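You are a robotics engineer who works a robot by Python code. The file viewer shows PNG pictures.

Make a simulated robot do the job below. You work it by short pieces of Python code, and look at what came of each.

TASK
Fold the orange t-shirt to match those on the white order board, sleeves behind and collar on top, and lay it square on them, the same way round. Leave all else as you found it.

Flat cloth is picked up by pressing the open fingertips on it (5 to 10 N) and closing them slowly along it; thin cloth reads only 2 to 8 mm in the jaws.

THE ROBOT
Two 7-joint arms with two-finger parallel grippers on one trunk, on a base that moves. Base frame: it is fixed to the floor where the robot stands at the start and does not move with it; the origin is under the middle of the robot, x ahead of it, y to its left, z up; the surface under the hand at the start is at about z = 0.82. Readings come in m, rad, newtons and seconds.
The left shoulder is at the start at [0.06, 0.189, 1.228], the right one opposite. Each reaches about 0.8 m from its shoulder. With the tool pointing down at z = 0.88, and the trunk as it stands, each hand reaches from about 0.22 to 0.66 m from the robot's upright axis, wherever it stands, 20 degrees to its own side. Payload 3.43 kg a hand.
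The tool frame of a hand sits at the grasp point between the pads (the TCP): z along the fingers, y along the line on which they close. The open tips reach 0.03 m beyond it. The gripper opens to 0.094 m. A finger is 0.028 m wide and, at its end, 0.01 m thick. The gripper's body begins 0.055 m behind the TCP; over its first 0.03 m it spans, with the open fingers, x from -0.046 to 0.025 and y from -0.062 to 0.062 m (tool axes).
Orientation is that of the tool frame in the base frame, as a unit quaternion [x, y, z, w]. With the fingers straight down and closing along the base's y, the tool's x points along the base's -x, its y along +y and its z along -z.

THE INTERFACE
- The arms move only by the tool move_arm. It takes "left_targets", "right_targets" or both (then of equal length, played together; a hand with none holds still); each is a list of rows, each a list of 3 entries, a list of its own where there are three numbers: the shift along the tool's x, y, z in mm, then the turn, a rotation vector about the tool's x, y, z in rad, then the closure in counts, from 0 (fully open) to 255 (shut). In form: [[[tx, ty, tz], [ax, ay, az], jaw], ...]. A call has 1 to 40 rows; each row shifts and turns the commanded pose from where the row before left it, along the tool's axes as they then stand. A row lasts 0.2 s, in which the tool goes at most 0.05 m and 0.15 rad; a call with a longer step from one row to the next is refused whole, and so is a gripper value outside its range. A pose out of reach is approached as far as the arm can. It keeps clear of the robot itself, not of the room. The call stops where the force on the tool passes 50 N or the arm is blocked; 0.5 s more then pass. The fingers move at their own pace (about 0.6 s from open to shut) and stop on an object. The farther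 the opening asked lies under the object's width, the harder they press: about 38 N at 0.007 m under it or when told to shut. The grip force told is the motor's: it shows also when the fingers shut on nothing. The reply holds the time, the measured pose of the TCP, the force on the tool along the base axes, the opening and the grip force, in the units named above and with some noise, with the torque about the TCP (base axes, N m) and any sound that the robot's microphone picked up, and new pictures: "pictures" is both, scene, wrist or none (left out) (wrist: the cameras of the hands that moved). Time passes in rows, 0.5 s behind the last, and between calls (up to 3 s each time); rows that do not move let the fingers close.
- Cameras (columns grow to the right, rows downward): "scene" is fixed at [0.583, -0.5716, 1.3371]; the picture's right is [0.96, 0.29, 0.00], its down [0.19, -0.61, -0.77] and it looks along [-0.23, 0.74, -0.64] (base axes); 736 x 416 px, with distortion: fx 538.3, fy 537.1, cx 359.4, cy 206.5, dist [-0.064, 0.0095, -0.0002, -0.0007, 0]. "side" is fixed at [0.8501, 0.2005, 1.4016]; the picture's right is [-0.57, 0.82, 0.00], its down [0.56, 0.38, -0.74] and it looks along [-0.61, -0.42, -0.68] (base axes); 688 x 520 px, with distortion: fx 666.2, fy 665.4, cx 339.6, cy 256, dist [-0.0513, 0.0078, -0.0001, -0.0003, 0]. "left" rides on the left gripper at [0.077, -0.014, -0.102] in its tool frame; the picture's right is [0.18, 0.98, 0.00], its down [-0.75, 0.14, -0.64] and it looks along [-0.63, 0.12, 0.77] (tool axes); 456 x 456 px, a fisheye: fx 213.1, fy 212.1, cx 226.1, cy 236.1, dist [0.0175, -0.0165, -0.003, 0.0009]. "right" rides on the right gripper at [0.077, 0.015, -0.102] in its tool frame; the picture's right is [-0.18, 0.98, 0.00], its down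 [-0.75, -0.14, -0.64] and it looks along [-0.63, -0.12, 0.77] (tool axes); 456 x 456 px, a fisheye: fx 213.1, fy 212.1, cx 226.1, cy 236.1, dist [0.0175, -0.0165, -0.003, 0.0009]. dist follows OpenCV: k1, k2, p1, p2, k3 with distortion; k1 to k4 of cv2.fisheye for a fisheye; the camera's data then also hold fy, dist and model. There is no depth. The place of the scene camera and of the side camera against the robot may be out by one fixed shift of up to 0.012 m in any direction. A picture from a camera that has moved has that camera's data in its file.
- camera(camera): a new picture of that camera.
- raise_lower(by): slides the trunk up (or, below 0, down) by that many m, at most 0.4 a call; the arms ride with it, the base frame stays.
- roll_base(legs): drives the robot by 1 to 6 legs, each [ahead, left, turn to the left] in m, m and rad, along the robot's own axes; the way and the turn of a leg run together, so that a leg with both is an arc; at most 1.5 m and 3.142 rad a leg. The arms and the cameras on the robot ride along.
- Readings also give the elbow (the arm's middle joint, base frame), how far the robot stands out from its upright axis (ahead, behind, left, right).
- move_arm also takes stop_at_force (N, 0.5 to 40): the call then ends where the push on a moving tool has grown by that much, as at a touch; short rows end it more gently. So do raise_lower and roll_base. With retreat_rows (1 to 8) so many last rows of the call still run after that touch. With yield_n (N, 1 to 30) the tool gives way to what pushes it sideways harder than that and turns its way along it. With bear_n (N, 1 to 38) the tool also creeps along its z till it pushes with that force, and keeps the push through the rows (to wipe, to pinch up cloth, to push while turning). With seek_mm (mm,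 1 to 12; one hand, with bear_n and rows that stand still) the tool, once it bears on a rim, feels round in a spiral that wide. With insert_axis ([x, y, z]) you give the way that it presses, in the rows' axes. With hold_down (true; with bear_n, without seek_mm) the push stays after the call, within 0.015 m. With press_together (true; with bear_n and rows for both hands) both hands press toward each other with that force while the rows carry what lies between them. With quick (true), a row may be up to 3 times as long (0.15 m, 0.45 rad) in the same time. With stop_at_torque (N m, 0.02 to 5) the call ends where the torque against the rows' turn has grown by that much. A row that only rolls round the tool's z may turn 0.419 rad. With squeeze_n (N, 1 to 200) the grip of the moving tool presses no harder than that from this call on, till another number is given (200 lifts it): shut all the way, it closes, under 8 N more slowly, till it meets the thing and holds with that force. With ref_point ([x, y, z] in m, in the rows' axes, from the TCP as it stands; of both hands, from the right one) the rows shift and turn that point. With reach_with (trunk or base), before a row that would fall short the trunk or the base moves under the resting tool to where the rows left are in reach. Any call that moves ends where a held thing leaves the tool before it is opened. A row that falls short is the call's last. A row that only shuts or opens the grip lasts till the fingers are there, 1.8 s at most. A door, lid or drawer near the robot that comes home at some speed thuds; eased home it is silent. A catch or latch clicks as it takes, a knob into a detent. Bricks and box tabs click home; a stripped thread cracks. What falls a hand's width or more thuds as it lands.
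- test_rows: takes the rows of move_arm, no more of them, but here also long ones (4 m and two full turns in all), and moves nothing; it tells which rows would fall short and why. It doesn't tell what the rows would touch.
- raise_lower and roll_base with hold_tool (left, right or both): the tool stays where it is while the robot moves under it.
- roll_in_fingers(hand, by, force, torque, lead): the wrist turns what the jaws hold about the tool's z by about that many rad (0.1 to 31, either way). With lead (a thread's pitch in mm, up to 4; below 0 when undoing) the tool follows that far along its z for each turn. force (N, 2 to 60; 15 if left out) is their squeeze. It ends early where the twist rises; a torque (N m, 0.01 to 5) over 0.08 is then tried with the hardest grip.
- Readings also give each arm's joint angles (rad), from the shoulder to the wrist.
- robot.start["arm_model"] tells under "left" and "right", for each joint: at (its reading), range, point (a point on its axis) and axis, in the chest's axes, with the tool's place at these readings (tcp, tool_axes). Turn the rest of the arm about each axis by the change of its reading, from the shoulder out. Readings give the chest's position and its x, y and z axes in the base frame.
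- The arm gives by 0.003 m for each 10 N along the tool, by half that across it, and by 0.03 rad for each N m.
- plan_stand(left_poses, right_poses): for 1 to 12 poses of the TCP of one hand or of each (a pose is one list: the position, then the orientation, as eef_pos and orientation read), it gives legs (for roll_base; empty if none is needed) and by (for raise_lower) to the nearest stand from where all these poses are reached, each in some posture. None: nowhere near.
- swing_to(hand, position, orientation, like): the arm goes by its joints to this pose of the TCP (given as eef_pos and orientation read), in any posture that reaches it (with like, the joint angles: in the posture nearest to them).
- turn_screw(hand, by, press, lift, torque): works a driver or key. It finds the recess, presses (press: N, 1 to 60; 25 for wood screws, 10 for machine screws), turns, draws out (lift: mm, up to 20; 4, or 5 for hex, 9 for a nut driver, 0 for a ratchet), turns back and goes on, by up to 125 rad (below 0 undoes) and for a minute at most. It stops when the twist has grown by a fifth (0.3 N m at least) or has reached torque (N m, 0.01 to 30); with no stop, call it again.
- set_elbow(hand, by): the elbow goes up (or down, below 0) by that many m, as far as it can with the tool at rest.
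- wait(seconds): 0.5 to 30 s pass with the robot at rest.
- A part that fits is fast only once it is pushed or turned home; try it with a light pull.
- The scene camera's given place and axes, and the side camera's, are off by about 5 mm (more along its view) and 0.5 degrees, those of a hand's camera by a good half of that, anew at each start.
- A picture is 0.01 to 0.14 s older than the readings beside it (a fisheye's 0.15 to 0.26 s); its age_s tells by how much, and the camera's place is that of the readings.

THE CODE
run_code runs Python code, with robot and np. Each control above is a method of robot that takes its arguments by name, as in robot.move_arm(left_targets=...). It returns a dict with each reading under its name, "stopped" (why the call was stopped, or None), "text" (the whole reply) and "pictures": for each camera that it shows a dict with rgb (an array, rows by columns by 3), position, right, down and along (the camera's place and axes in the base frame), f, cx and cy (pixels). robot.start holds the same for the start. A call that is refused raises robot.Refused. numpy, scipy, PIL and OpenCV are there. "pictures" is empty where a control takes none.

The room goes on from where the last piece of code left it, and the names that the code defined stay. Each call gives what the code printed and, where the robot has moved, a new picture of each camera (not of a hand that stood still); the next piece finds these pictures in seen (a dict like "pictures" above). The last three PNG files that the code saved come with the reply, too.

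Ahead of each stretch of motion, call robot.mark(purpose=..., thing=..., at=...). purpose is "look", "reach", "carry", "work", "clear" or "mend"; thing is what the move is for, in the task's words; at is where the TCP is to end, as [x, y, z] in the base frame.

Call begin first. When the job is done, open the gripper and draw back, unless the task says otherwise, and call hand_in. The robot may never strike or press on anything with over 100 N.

Request:
begin()

```text
The code runs in /workdir/runs/start0.
time: 0.0
left_eef_pos: [0.5138, 0.0873, 1.0428]
left_orientation: [0.0, 1.0, -0.001, 0.002]
left_wrist_force: [0.0, 0.0, 0.0]
left_torque: [0.0, 0.0, 0.0]
left_grip_width: 0.0941
left_grip_force: 0.1
left_joint angles: [-0.22, 0.764, 0.079, 1.543, 0.002, 0.749, 0.218]
left_elbow: [0.305, 0.1341, 1.422]
right_eef_pos: [0.309, -0.1721, 1.0323]
right_orientation: [-0.001, 1.0, 0.0, 0.004]
right_wrist_force: [0.0, 0.0, 0.0]
right_torque: [0.0, 0.0, 0.0]
right_grip_width: 0.0941
right_grip_force: 0.1
right_joint angles: [-0.07, -0.009, 0.721, 2.114, -0.003, 0.307, 0.072]
right_elbow: [0.1879, -0.1801, 1.4841]
trunk travel left (down, up): [-0.8, 0.19]
robot x, y, heading: [-0.002, 0.0009, 0.003]
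stands out: [0.56, 0.23, 0.27, 0.26]
chest position: [0.0021, -0.0004, 1.2276]
chest axes: [[1.0, 0.0, -0.0016], [0.0, 1.0, 0.0003], [0.0016, -0.0003, 1.0]]
at 0 s; pictures: scene, right, left, side
```

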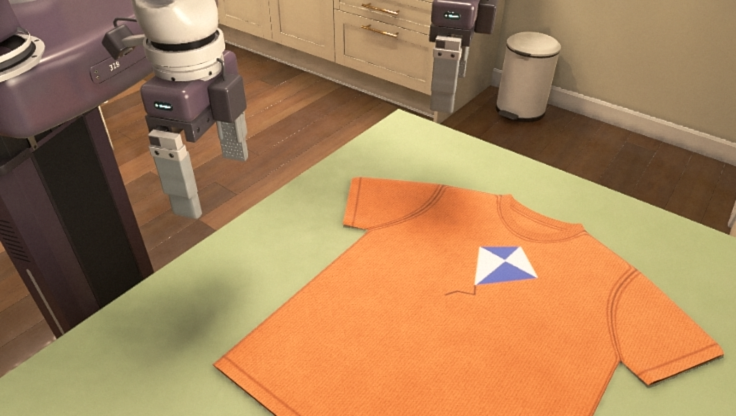

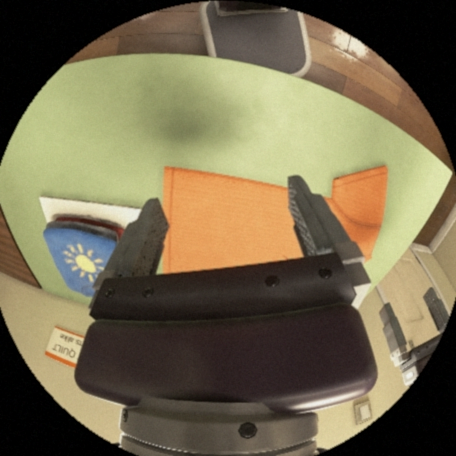

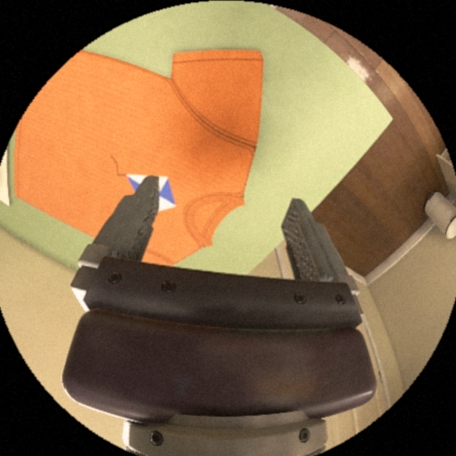

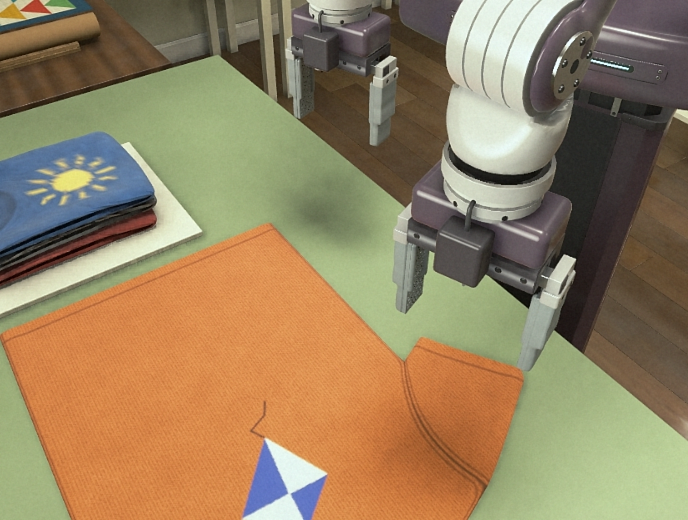

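```python
import cv2, numpy as np
from PIL import Image
print(robot.start.keys())
P0=robot.start['pictures']
for k,v in P0.items():
    print(k,{a:(b if a!='rgb' else b.shape) for a,b in v.items()})
print(robot.start['arm_model'])
```

```text
dict_keys(['stopped', 'text', 'time', 'left_eef_pos', 'left_orientation', 'left_wrist_force', 'left_torque', 'left_grip_width', 'left_grip_force', 'left_joint angles', 'left_elbow', 'right_eef_pos', 'right_orientation', 'right_wrist_force', 'right_torque', 'right_grip_width', 'right_grip_force', 'right_joint angles', 'right_elbow', 'trunk travel left (down, up)', 'robot x, y, heading', 'stands out', 'chest position', 'chest axes', 'pictures', 'arm_model'])
scene {'position': array([ 0.583 , -0.5716,  1.3371]), 'right': array([0.9563, 0.2923, 0.    ]), 'down': array([ 0.1858, -0.6078, -0.772 ]), 'along': array([-0.2257,  0.7383, -0.6356]), 'f': 538.3, 'cx': 359.4, 'cy': 206.5, 'fy': 537.1, 'dist': array([-0.064 ,  0.0095, -0.0002, -0.0007,  0.    ]), 'model': 'radial', 'age_s': 0.092, 'rgb': (416, 736, 3)}
right {'position': array([ 0.2311, -0.1572,  1.1339]), 'right': array([0.1831, 0.9831, 0.0014]), 'down': array([ 0.749 , -0.1404,  0.6475]), 'along': array([ 0.6368, -0.1174, -0.7621]), 'f': 213.1, 'cx': 226.1, 'cy': 236.1, 'fy': 212.1, 'dist': array([ 0.0175, -0.0165, -0.003 ,  0.0009]), 'model': 'fisheye', 'age_s': 0.207, 'rgb': (456, 456, 3)}
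left {'position': array([0.4365, 0.0725, 1.1454]), 'right': array([-0.1834,  0.983 , -0.0026]), 'down': array([0.7516, 0.1419, 0.6441]), 'along': array([ 0.6335,  0.1162, -0.7649]), 'f': 213.1, 'cx': 226.1, 'cy': 236.1, 'fy': 212.1, 'dist': array([ 0.0175, -0.0165, -0.003 ,  0.0009]), 'model': 'fisheye', 'age_s': 0.172, 'rgb': (456, 456, 3)}
side {'position': array([0.8501, 0.2005, 1.4016]), 'right': array([-0.569 ,  0.8223,  0.    ]), 'down': array([ 0.5562,  0.3848, -0.7366]), 'along': array([-0.6057, -0.4191, -0.6763]), 'f': 666.2, 'cx': 339.6, 'cy': 256.0, 'fy': 665.4, 'dist': array([-0.0513,  0.0078, -0.0001, -0.0003,  0.    ]), 'model': 'radial', 'age_s': 0.076, 'rgb': (520, 688, 3)}
{'left': {'at': [-0.21991, 0.76411, 0.07941, 1.54305, 0.00175, 0.74875, 0.21817], 'range': [[-2.25147, 2.25147], [-0.31416, 2.70526], [-0.45379, 1.65806], [0.03491, 2.56563], [-2.86234, 2.86234], [-2.00713, 0.95993], [-3.00197, 3.00197]], 'point': [[0.0582, 0.1891, -0.0996], [0.058, 0.1891, 0.0004], [0.165, 0.1652, 0.1153], [0.3031, 0.1343, 0.1951], [0.3857, 0.1159, 0.156], [0.509, 0.0883, 0.0223], [0.5095, 0.0881, -0.0477]], 'axis': [[-0.0016, 0.0003, 1.0], [0.2182, 0.9759, 0.0001], [0.2182, 0.9759, 0.0001], [0.2182, 0.9759, 0.0001], [-0.67, 0.1497, 0.7271], [0.2169, 0.9762, -0.0011], [-0.0074, 0.0028, 1.0]], 'slides': [False, False, False, False, False, False, False], 'tcp': [0.5105, 0.0877, -0.1827], 'tool_axes': [[-1.0, 0.0004, -0.0074], [0.0004, 1.0, -0.0028], [0.0074, -0.0028, -1.0]]}, 'right': {'at': [-0.06912, -0.00855, 0.72047, 2.11272, -0.00384, 0.307, 0.07121], 'range': [[-2.25147, 2.25147], [-0.31416, 2.70526], [-0.45379, 1.65806], [0.03491, 2.56563], [-2.86234, 2.86234], [-2.00713, 0.95993], [-3.00197, 3.00197]], 'point': [[0.0582, -0.1885, -0.0995], [0.058, -0.1885, 0.0005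], [0.0564, -0.1886, 0.1593], [0.1859, -0.1796, 0.257], [0.2458, -0.1755, 0.1857], [0.3033, -0.1716, 0.011], [0.3041, -0.1716, -0.059]], 'axis': [[0.0016, -0.0003, -1.0], [-0.069, 0.9976, -0.0004], [-0.069, 0.9976, -0.0004], [-0.069, 0.9976, -0.0004], [0.3124, 0.0213, -0.9497], [-0.0726, 0.9974, -0.0015], [0.0115, -0.0007, -0.9999]], 'slides': [False, False, False, False, False, False, False], 'tcp': [0.3057, -0.1717, -0.194], 'tool_axes': [[-0.9999, -0.0014, -0.0115], [-0.0014, 1.0, -0.0007], [0.0115, -0.0007, -0.9999]]}}
at 0 s; pictures: none, as the robot has not moved
```

```python
from scipy.spatial.transform import Rotation as Rot
def proj(c,X):
    X=np.asarray(X,float); sh=X.shape[:-1]; X=X.reshape(-1,3)-c['position']
    x=X@c['right']; y=X@c['down']; z=X@c['along']
    d=c['dist']
    if c['model']=='fisheye':
        r=np.hypot(x,y); th=np.arctan2(r,z)
        td=th*(1+d[0]*th**2+d[1]*th**4+d[2]*th**6+d[3]*th**8)
        s=td/np.maximum(r,1e-9); u=x*s; v=y*s
        bad=th>1.25
    else:
        a=x/z;b=y/z;r2=a*a+b*b
        k=1+d[0]*r2+d[1]*r2**2+d[4]*r2**3
        u=a*k+2*d[2]*a*b+d[3]*(r2+2*a*a); v=b*k+d[2]*(r2+2*b*b)+2*d[3]*a*b
        bad=(z<=0)|(r2>1.2)
    U=c['f']*u+c['cx']; V=c['fy']*v+c['cy']
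    U[bad]=-1e4;V[bad]=-1e4
    return np.stack([U,V],-1).reshape(*sh,2)
def ray(c,uv):
    K=np.array([[c['f'],0,c['cx']],[0,c['fy'],c['cy']],[0,0,1]])
    p=np.array(uv,float).reshape(1,1,2)
    if c['model']=='fisheye':
        q=cv2.fisheye.undistortPoints(p,K,np.array(c['dist'],float)).ravel()
    else:
        q=cv2.undistortPoints(p,K,np.array(c['dist'],float)).ravel()
    d=c['right']*q[0]+c['down']*q[1]+c['along']
    return d/np.linalg.norm(d)
def hit(c,uv,z=0.82):
    d=ray(c,uv); return c['position']+d*(z-c['position'][2])/d[2]
def tri(obs):
    A=np.zeros((3,3));b=np.zeros(3)
    for c,uv in obs:
        d=ray(c,uv);M=np.eye(3)-np.outer(d,d);A+=M;b+=M@c['position']
    X=np.linalg.solve(A,b)
    return X,[np.linalg.norm(np.cross(X-c['position'],ray(c,uv))) for c,uv in obs]
def top(c,z=0.82,xr=(0.15,0.95),yr=(-0.75,0.45),s=1000,grid=True):
    # picture: up=+x, left=+y
    xs=np.arange(xr[1],xr[0],-1/s); ys=np.arange(yr[1],yr[0],-1/s)
    Y,X=np.meshgrid(ys,xs)
    uv=proj(c,np.stack([X,Y,np.full_like(X,z)],-1)).astype(np.float32)
    im=cv2.remap(np.ascontiguousarray(c['rgb']),uv[...,0],uv[...,1],cv2.INTER_CUBIC)
    if grid:
        o=im.copy()
        for x in np.arange(np.ceil(xr[0]*20)/20,xr[1],0.05):
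            r=int(round((xr[1]-x)*s)); cv2.line(o,(0,r),(im.shape[1],r),(255,255,255),1)
        for y in np.arange(np.ceil(yr[0]*20)/20,yr[1],0.05):
            r=int(round((yr[1]-y)*s)); cv2.line(o,(r,0),(r,im.shape[0]),(255,255,255),1)
        im=cv2.addWeighted(im,0.75,o,0.25,0)
        for x in np.arange(np.ceil(xr[0]*20)/20,xr[1],0.05):
            r=int(round((xr[1]-x)*s)); cv2.putText(im,'%.2f'%x,(2,r+4),0,0.4,(0,255,255),1)
        for y in np.arange(np.ceil(yr[0]*20)/20,yr[1],0.05):
            r=int(round((yr[1]-y)*s)); cv2.putText(im,'%.2f'%y,(r-16,12),0,0.38,(0,255,255),1)
    return im
def save(im,n): Image.fromarray(im).save(n)
save(top(P0['scene']),'a.png');save(top(P0['side']),'b.png');save(top(P0['right']),'c.png')
```

```text
at 0 s; pictures: a.png, b.png, c.png
```

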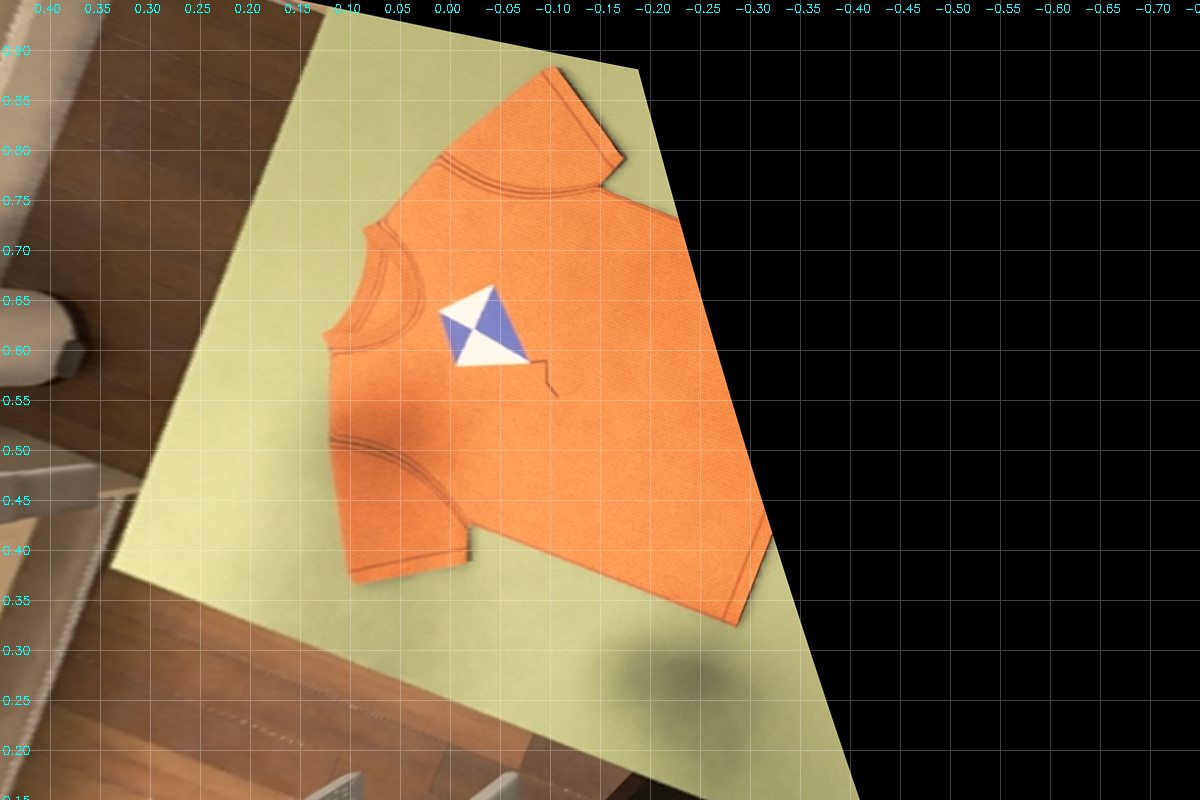

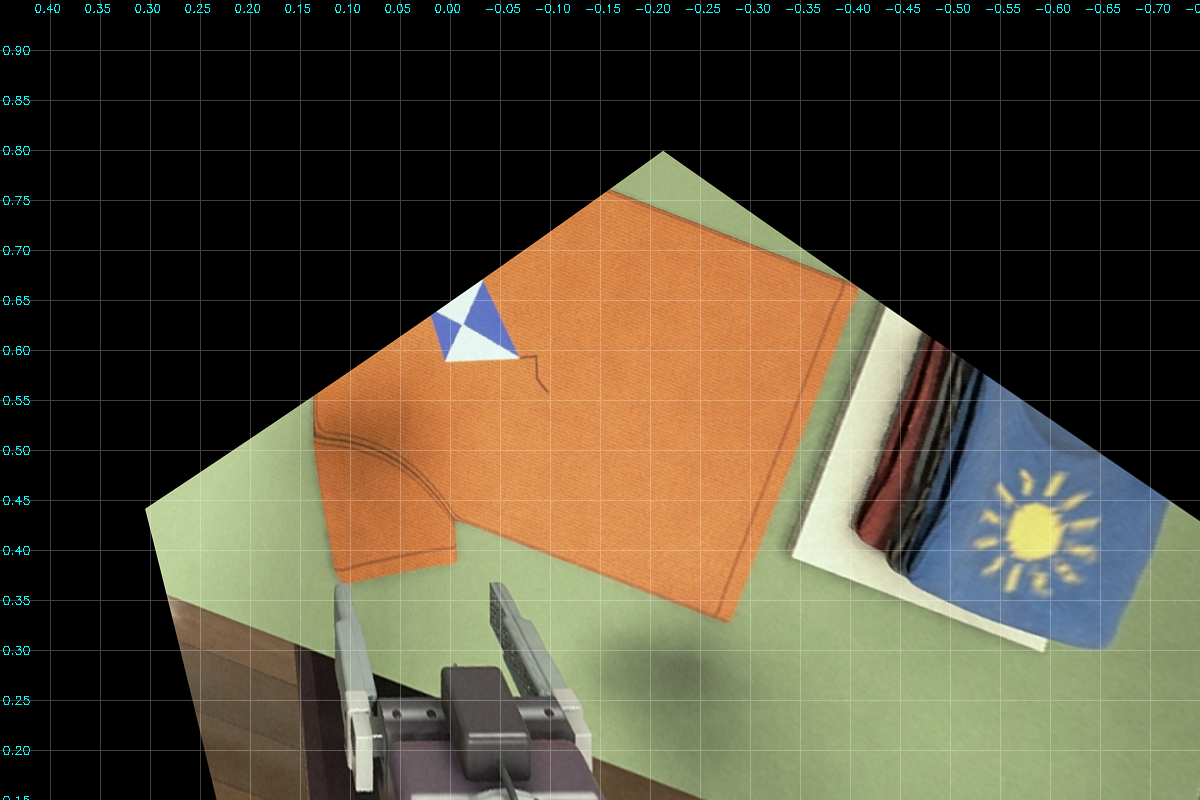

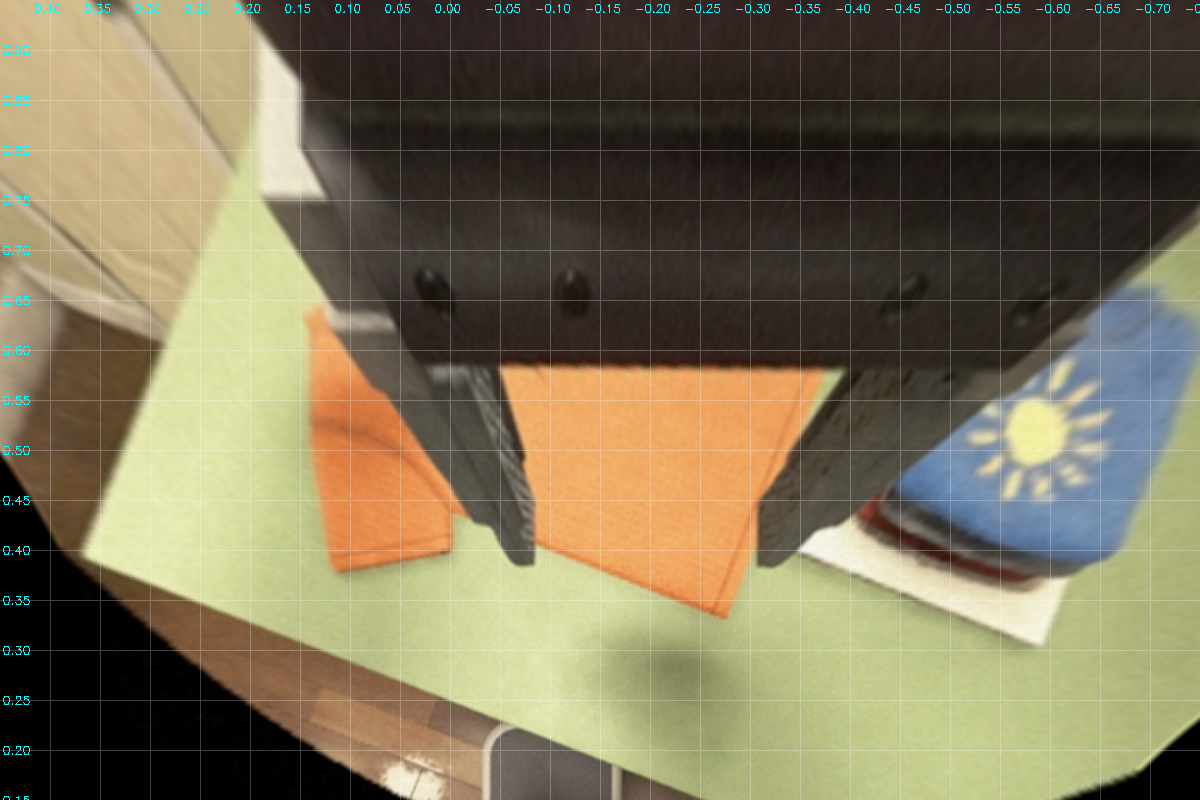

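```python
def crop(c,x0,y0,x1,y1,k=4):
    im=c['rgb'] if isinstance(c,dict) else c
    return cv2.resize(np.ascontiguousarray(im[y0:y1,x0:x1]),None,fx=k,fy=k,interpolation=cv2.INTER_CUBIC)
save(crop(P0['side'],0,100,240,340,4),'a.png')
save(crop(P0['right'],10,170,170,390,5),'b.png')
save(top(P0['left']),'c.png')
```

```text
at 0 s; pictures: a.png, b.png, c.png
```

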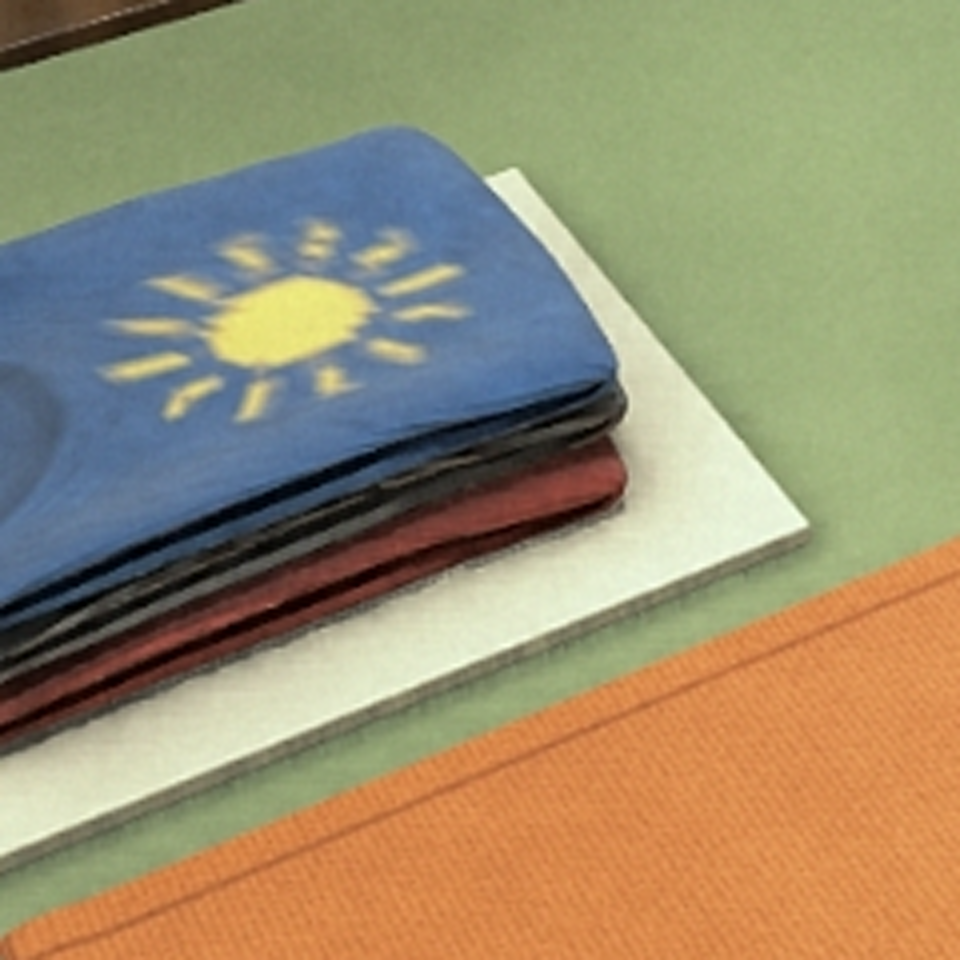

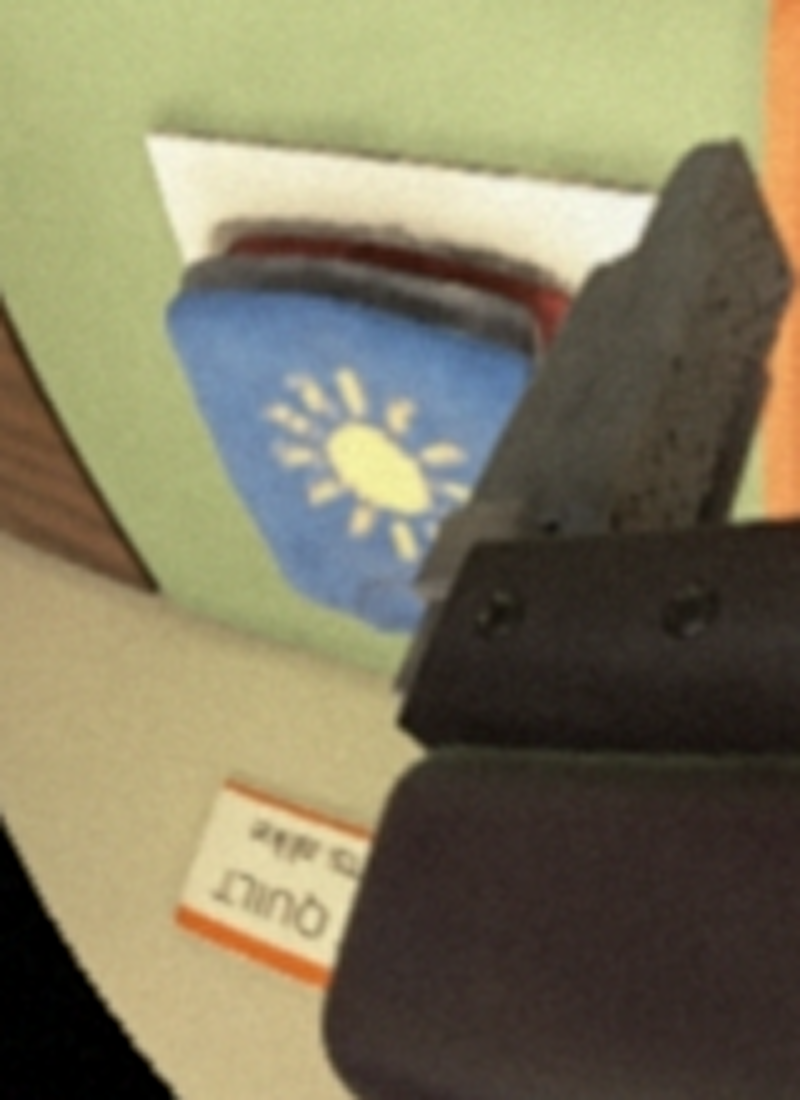

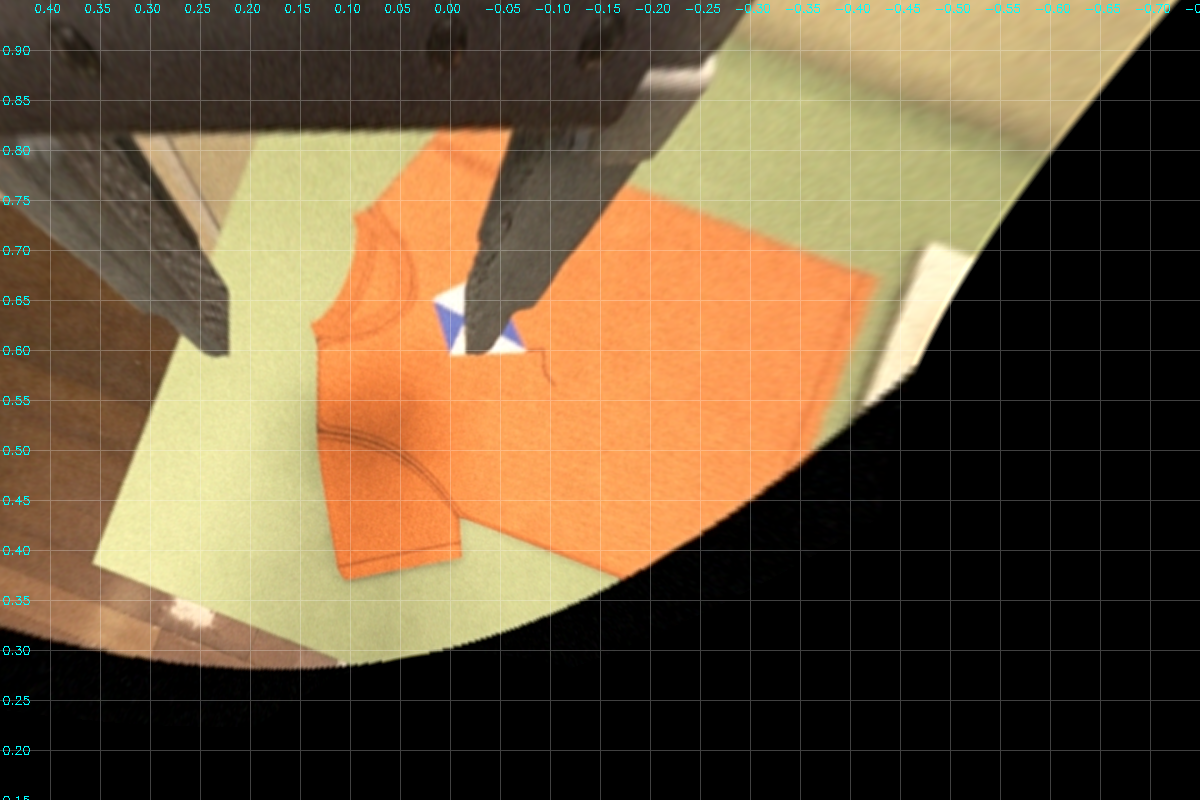

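```python
def avg(cam,n=6):
    ims=[];c=None
    for i in range(n):
        r=robot.camera(camera=cam); c=r['pictures'][cam]; ims.append(c['rgb'].astype(float))
    c=dict(c); c['rgb']=np.clip(np.mean(ims,0),0,255).astype(np.uint8); return c
S0=avg('scene');D0=avg('side');L0=avg('left');R0=avg('right')
save(crop(S0,480,180,736,416,4),'a.png')
save(crop(S0,200,160,460,416,4),'b.png')
save(crop(L0,140,30,300,270,4),'c.png')
```

```text
at 0 s; pictures: a.png, b.png, c.png
```

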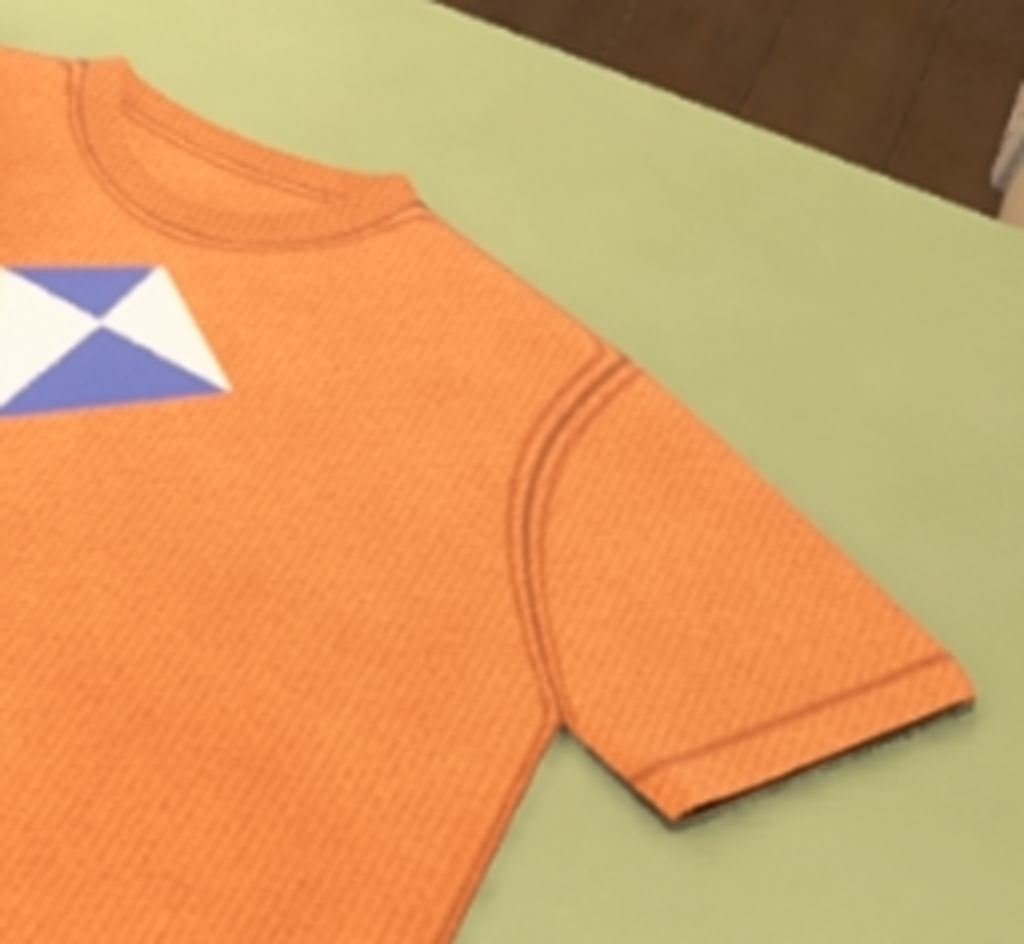

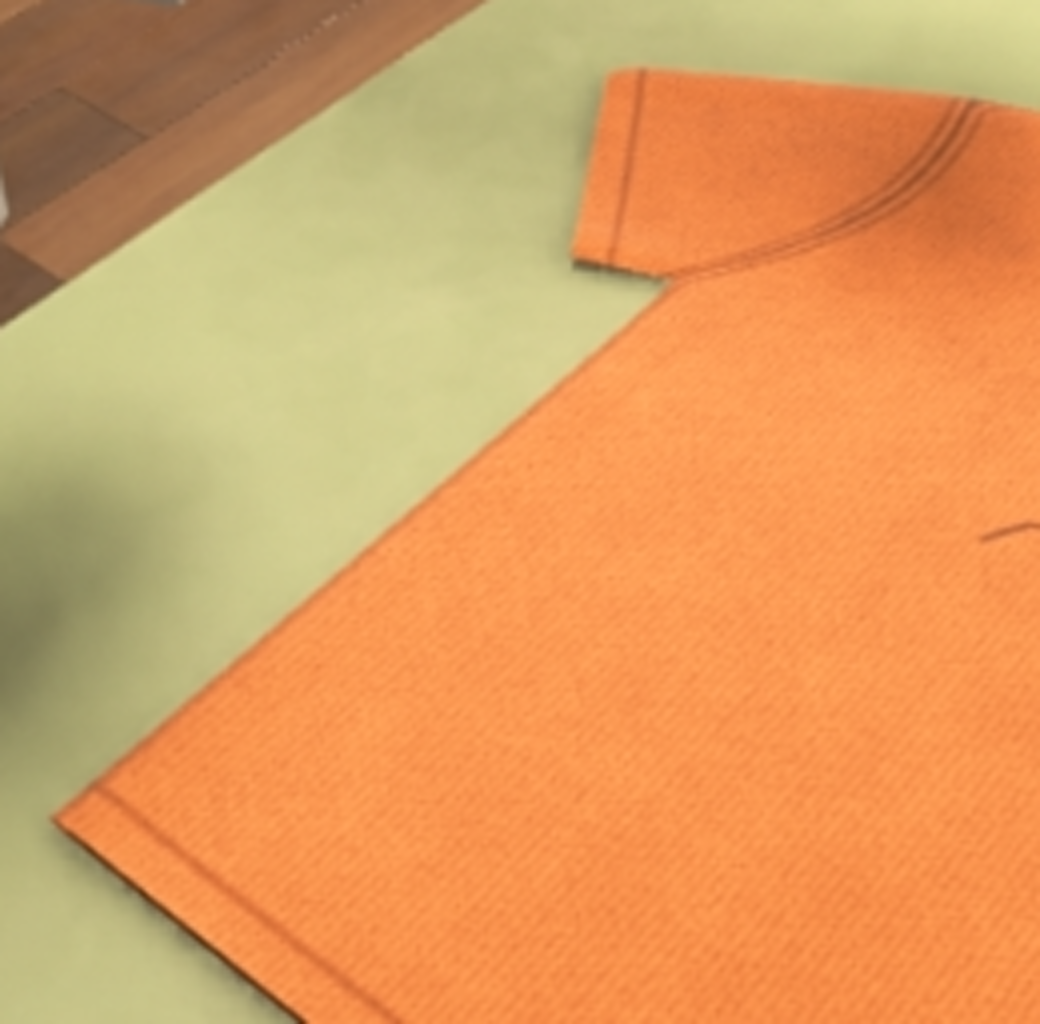

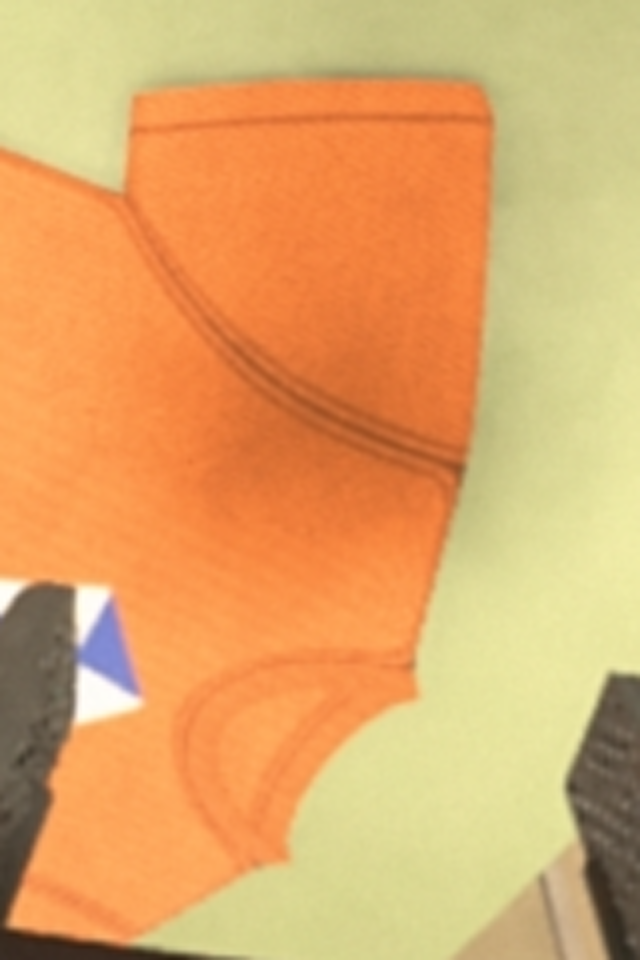

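```python
TH=np.radians(-21.0)
def setframe(th):
    global TH,EA,EL
    TH=th;EA=np.array([np.cos(TH),np.sin(TH),0]);EL=np.array([-np.sin(TH),np.cos(TH),0])
setframe(TH)
EZ=np.array([0,0,1.])
def W(a,l,z): return a*EA+l*EL+z*EZ
def T(X): X=np.asarray(X); return np.array([X@EA,X@EL,X[2]])
def topT(c,z=0.823,ar=(0.2,0.98),lr=(-0.52,0.5),s=1100,grid=True,step=0.05):
    As=np.arange(ar[1],ar[0],-1/s); Ls=np.arange(lr[1],lr[0],-1/s)
    L,A=np.meshgrid(Ls,As)
    X=A[...,None]*EA+L[...,None]*EL+z*EZ
    uv=proj(c,X).astype(np.float32)
    im=cv2.remap(np.ascontiguousarray(c['rgb']),uv[...,0],uv[...,1],cv2.INTER_CUBIC)
    if grid:
        o=im.copy()
        ga=np.arange(np.ceil(ar[0]/step-1e-6)*step,ar[1],step); gl=np.arange(np.ceil(lr[0]/step-1e-6)*step,lr[1],step)
        for x in ga:
            r=int(round((ar[1]-x)*s)); cv2.line(o,(0,r),(im.shape[1],r),(255,255,255),1)
        for y in gl:
            r=int(round((lr[1]-y)*s)); cv2.line(o,(r,0),(r,im.shape[0]),(255,255,255),1)
        im=cv2.addWeighted(im,0.7,o,0.3,0)
        for x in ga:
            r=int(round((ar[1]-x)*s)); cv2.putText(im,'%.2f'%x,(2,r+4),0,0.4,(0,255,255),1)
        for y in gl:
            r=int(round((lr[1]-y)*s)); cv2.putText(im,'%.2f'%y,(r-16,12),0,0.38,(0,255,255),1)
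    return im
# features seen in several cameras
feat={
'kite_c':[(S0,(505.3,260.4)),(D0,(287.5,493))],
'kite_b':[(S0,(475.2,285.3)),(D0,(266,437.5))],
'hem_near':[(S0,(213.3,364.5)),(D0,(270.5,223.5)),(R0,(164.5,166.5))],
'armpit_near':[(S0,(367.5,230)),(D0,(405,361)),(L0,(171.8,79.5)),(R0,(333,200))],
'sleeve_near_low':[(S0,(343.3,225)),(D0,(421,338)),(L0,(173.2,53.5)),(R0,(333.5,179))],
'sun':[(D0,(72,180.5)),(R0,(85.3,263))],
}
for k,o in feat.items():
    X,e=tri(o); print(k,T(X).round(4),np.round(e,4),[T(hit(c,u,0.823))[:2].round(4) for c,u in o])
save(topT(S0),'a.png');save(topT(D0),'b.png');save(topT(L0),'c.png')
```

```text
kite_c [0.5874 0.2085 0.8127] [0.0006 0.0006] [array([0.5899, 0.1981]), array([0.5904, 0.2135])]
kite_b [0.575  0.1438 0.8113] [0.0006 0.0006] [array([0.5795, 0.1333]), array([0.5774, 0.1506])]
hem_near [ 0.4055 -0.1434  0.8168] [0.0067 0.0021 0.0067] [array([ 0.4074, -0.1518]), array([ 0.4071, -0.1354]), array([ 0.4074, -0.137 ])]
armpit_near [0.4054 0.1494 0.8221] [0.0125 0.0038 0.0028 0.01  ] [array([0.4063, 0.1328]), array([0.4034, 0.1528]), array([0.408 , 0.1502]), array([0.4116, 0.16  ])]
sleeve_near_low [0.3692 0.1332 0.8213] [0.0092 0.0037 0.0028 0.0082] [array([0.3723, 0.1199]), array([0.3679, 0.1371]), array([0.3714, 0.1319]), array([0.3723, 0.1416])]
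sun [ 0.612  -0.3031  0.8791] [0.0001 0.0001] [array([ 0.6003, -0.3884]), array([ 0.687 , -0.3559])]
at 0 s; pictures: a.png, b.png, c.png
```

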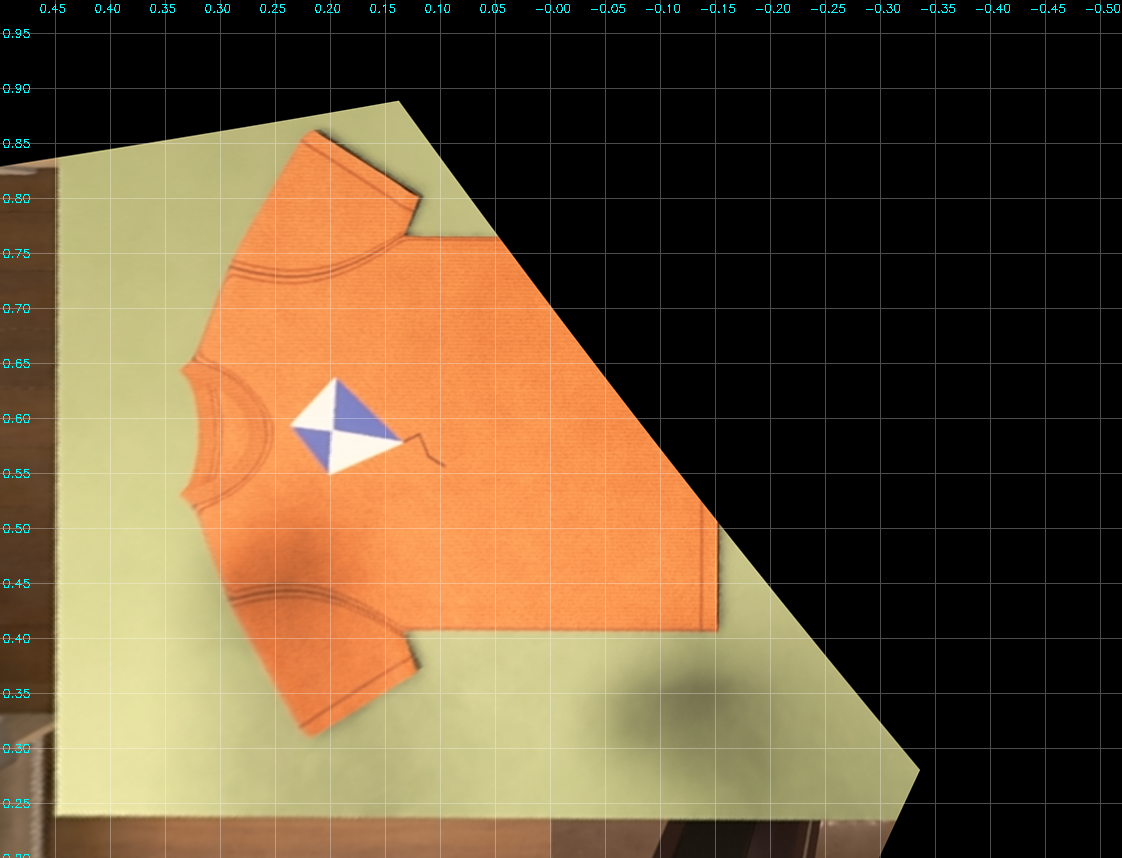

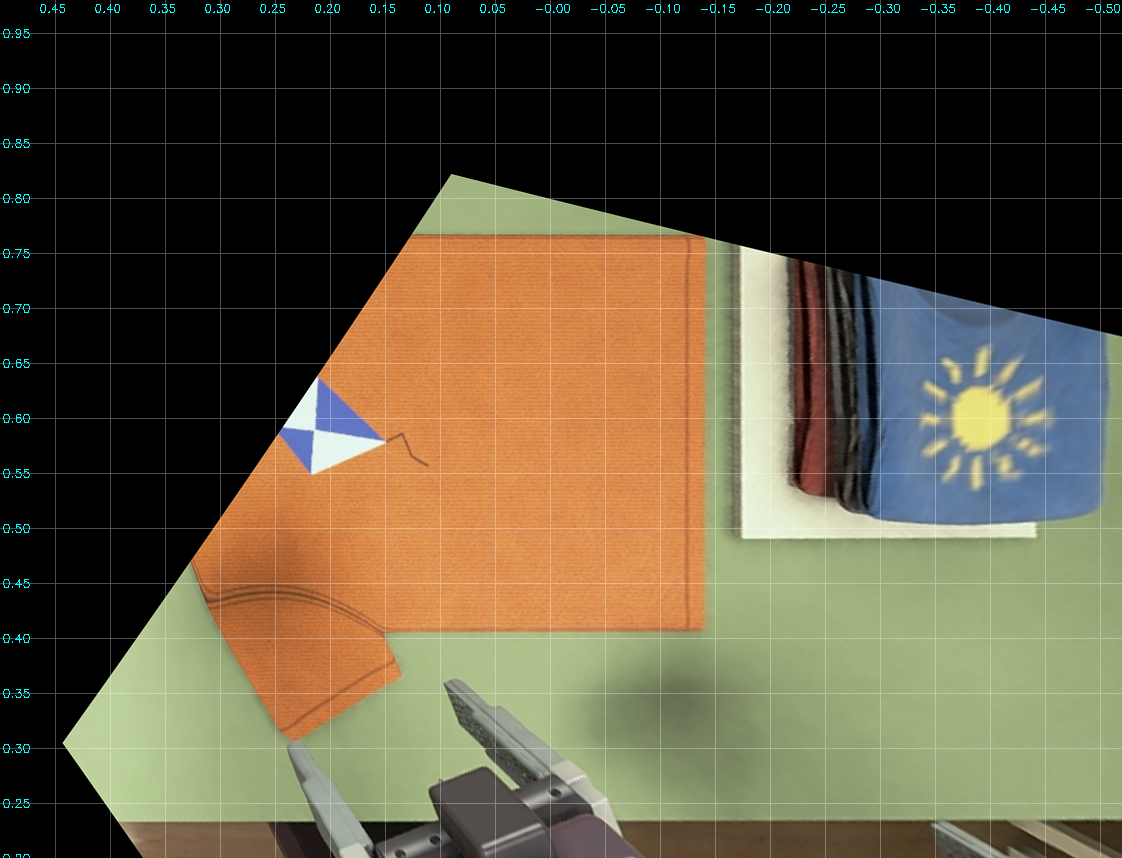

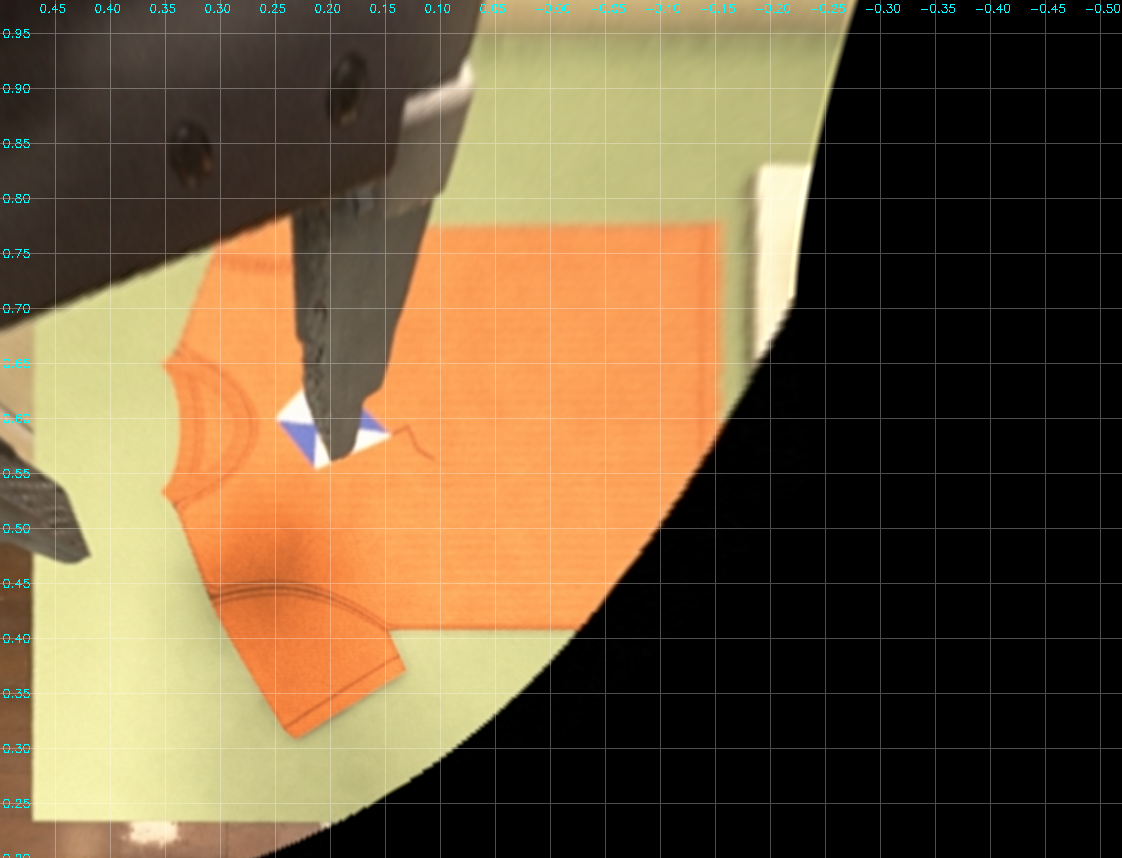

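```python
kw=dict(ar=(0.44,0.88),lr=(-0.5,-0.12),s=2000,step=0.02)
save(topT(D0,0.879,**kw),'a.png');save(topT(R0,0.879,**kw),'b.png')
save(np.hstack([topT(D0,0.83,**kw),topT(R0,0.83,**kw)]),'c.png')
```

```text
at 0 s; pictures: a.png, b.png, c.png
```

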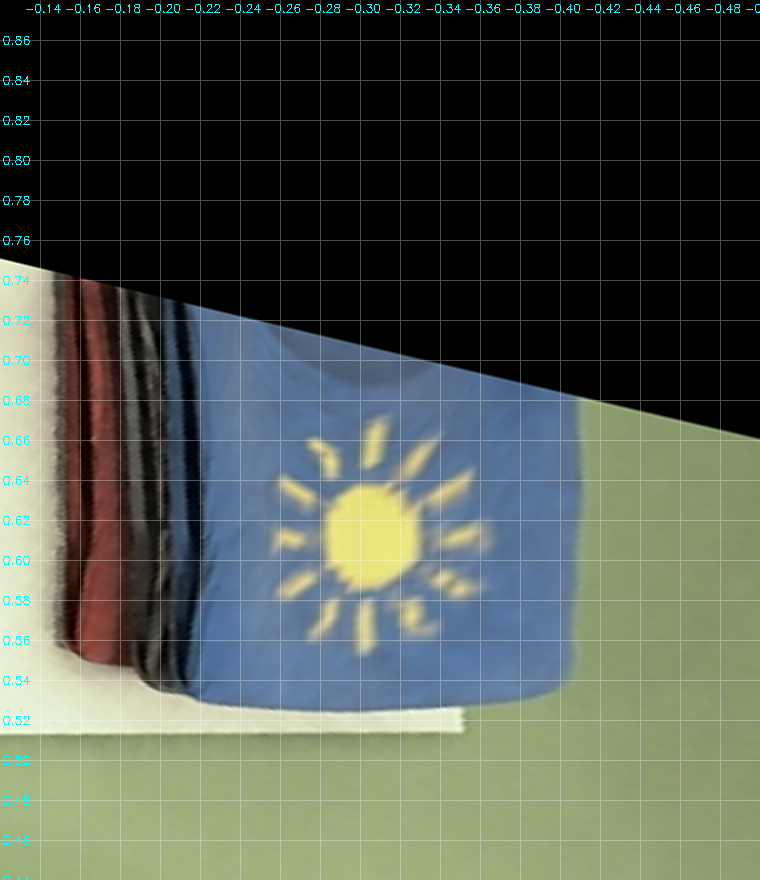

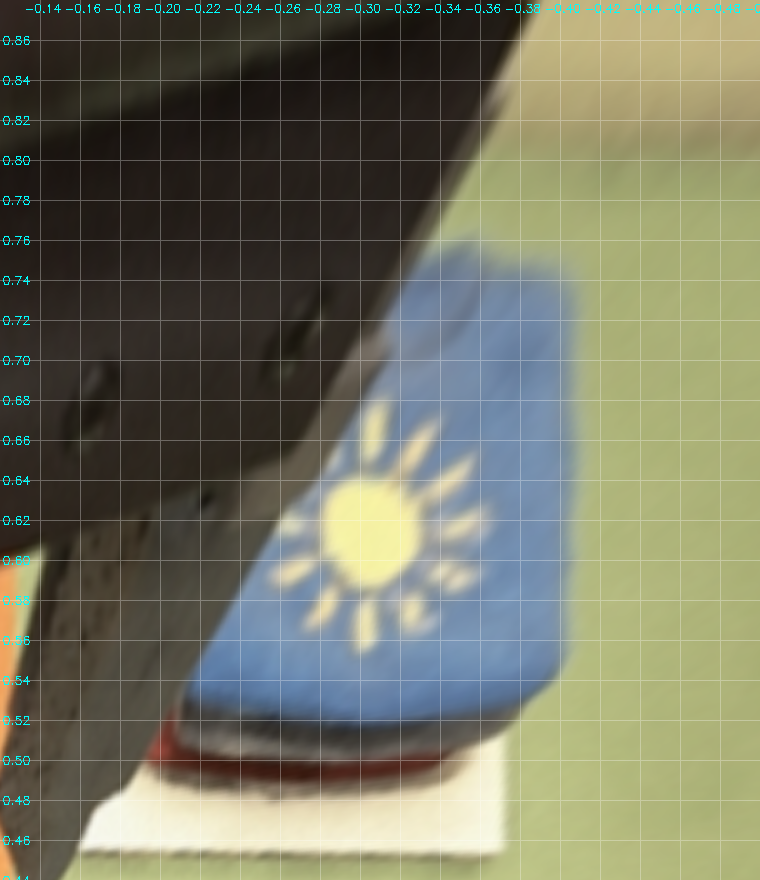

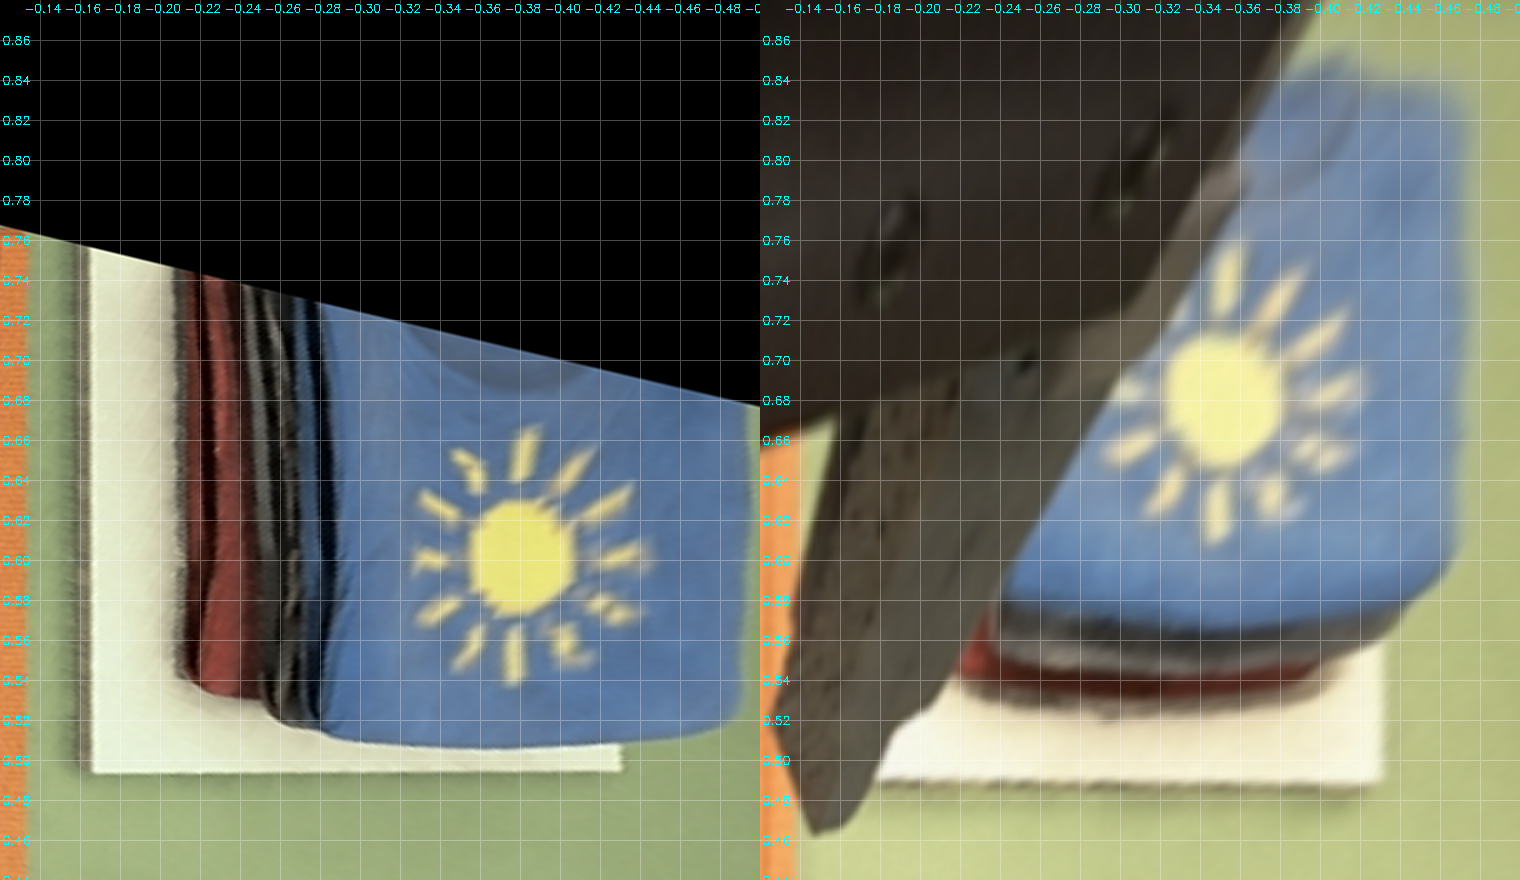

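```python
from scipy.spatial.transform import Slerp
from scipy.interpolate import CubicSpline, PchipInterpolator
state=robot.start
def pose(h,st=None):
    st=st or state
    return np.array(st[h+'_eef_pos'],float),Rot.from_quat(st[h+'_orientation'])
def ori(xdeg,tilt=0,tdir=0):
    # tool x at xdeg (table frame), fingers down; then fingers tilted by tilt deg toward direction tdir
    x=np.cos(np.radians(xdeg))*EA+np.sin(np.radians(xdeg))*EL; z=-EZ; y=np.cross(z,x)
    R=Rot.from_matrix(np.stack([x,y,z],1))
    d=np.cos(np.radians(tdir))*EA+np.sin(np.radians(tdir))*EL
    return Rot.from_rotvec(np.cross(z,d)*np.radians(tilt))*R
def rows_from(p,R,seq):
    out=[]
    for q,Q,j in seq:
        t=R.inv().apply(q-p)*1000; w=(R.inv()*Q).as_rotvec()
        out.append([[float(v) for v in t],[float(v) for v in w],int(round(j))]); p,R=q,Q
    return out
def jaw(w): return (0.094-w)/0.094*255
def test(L,Rr):
    kw={}
    if L: kw['left_targets']=rows_from(*pose('left'),L)
    if Rr: kw['right_targets']=rows_from(*pose('right'),Rr)
    r=robot.test_rows(**kw); print(r['text']); return r
ZT=0.82
lL,lR=0.303,-0.120
def both(path,dl=0.0):
    L=[(W(a,lL+dl,z),ori(90,t),j) for a,z,t,j in path]; Rr=[(W(a,lR+dl,z),ori(270,t),j) for a,z,t,j in path]
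    return L,Rr
path=[(0.493,0.90,0,92),(0.493,0.85,0,92),(0.47,1.0,0,255),(0.35,1.22,0,255),(0.45,1.12,0,255),(0.57,1.02,0,255),(0.47,0.93,20,255),(0.38,0.855,35,255),(0.33,0.90,35,255)]
r=test(*both(path))
```

```text
left hand would fall short: row 4, 5, 6, 8, 9 (row 4: joint 6 at its end (1 is at the shoulder); short by 0.048 m and 0.0 rad; another posture of the arm reaches the last pose; with reach_with the robot looks for a place from which the rows are in reach)
right hand would fall short: row 8, 9 (row 8: joint 3 at its end (1 is at the shoulder); short by 0.112 m and 0.244 rad; the last pose is in reach with the trunk moved by 0.15 m; with reach_with the robot looks for a place from which the rows are in reach)
at 0 s; pictures: scene, side
```

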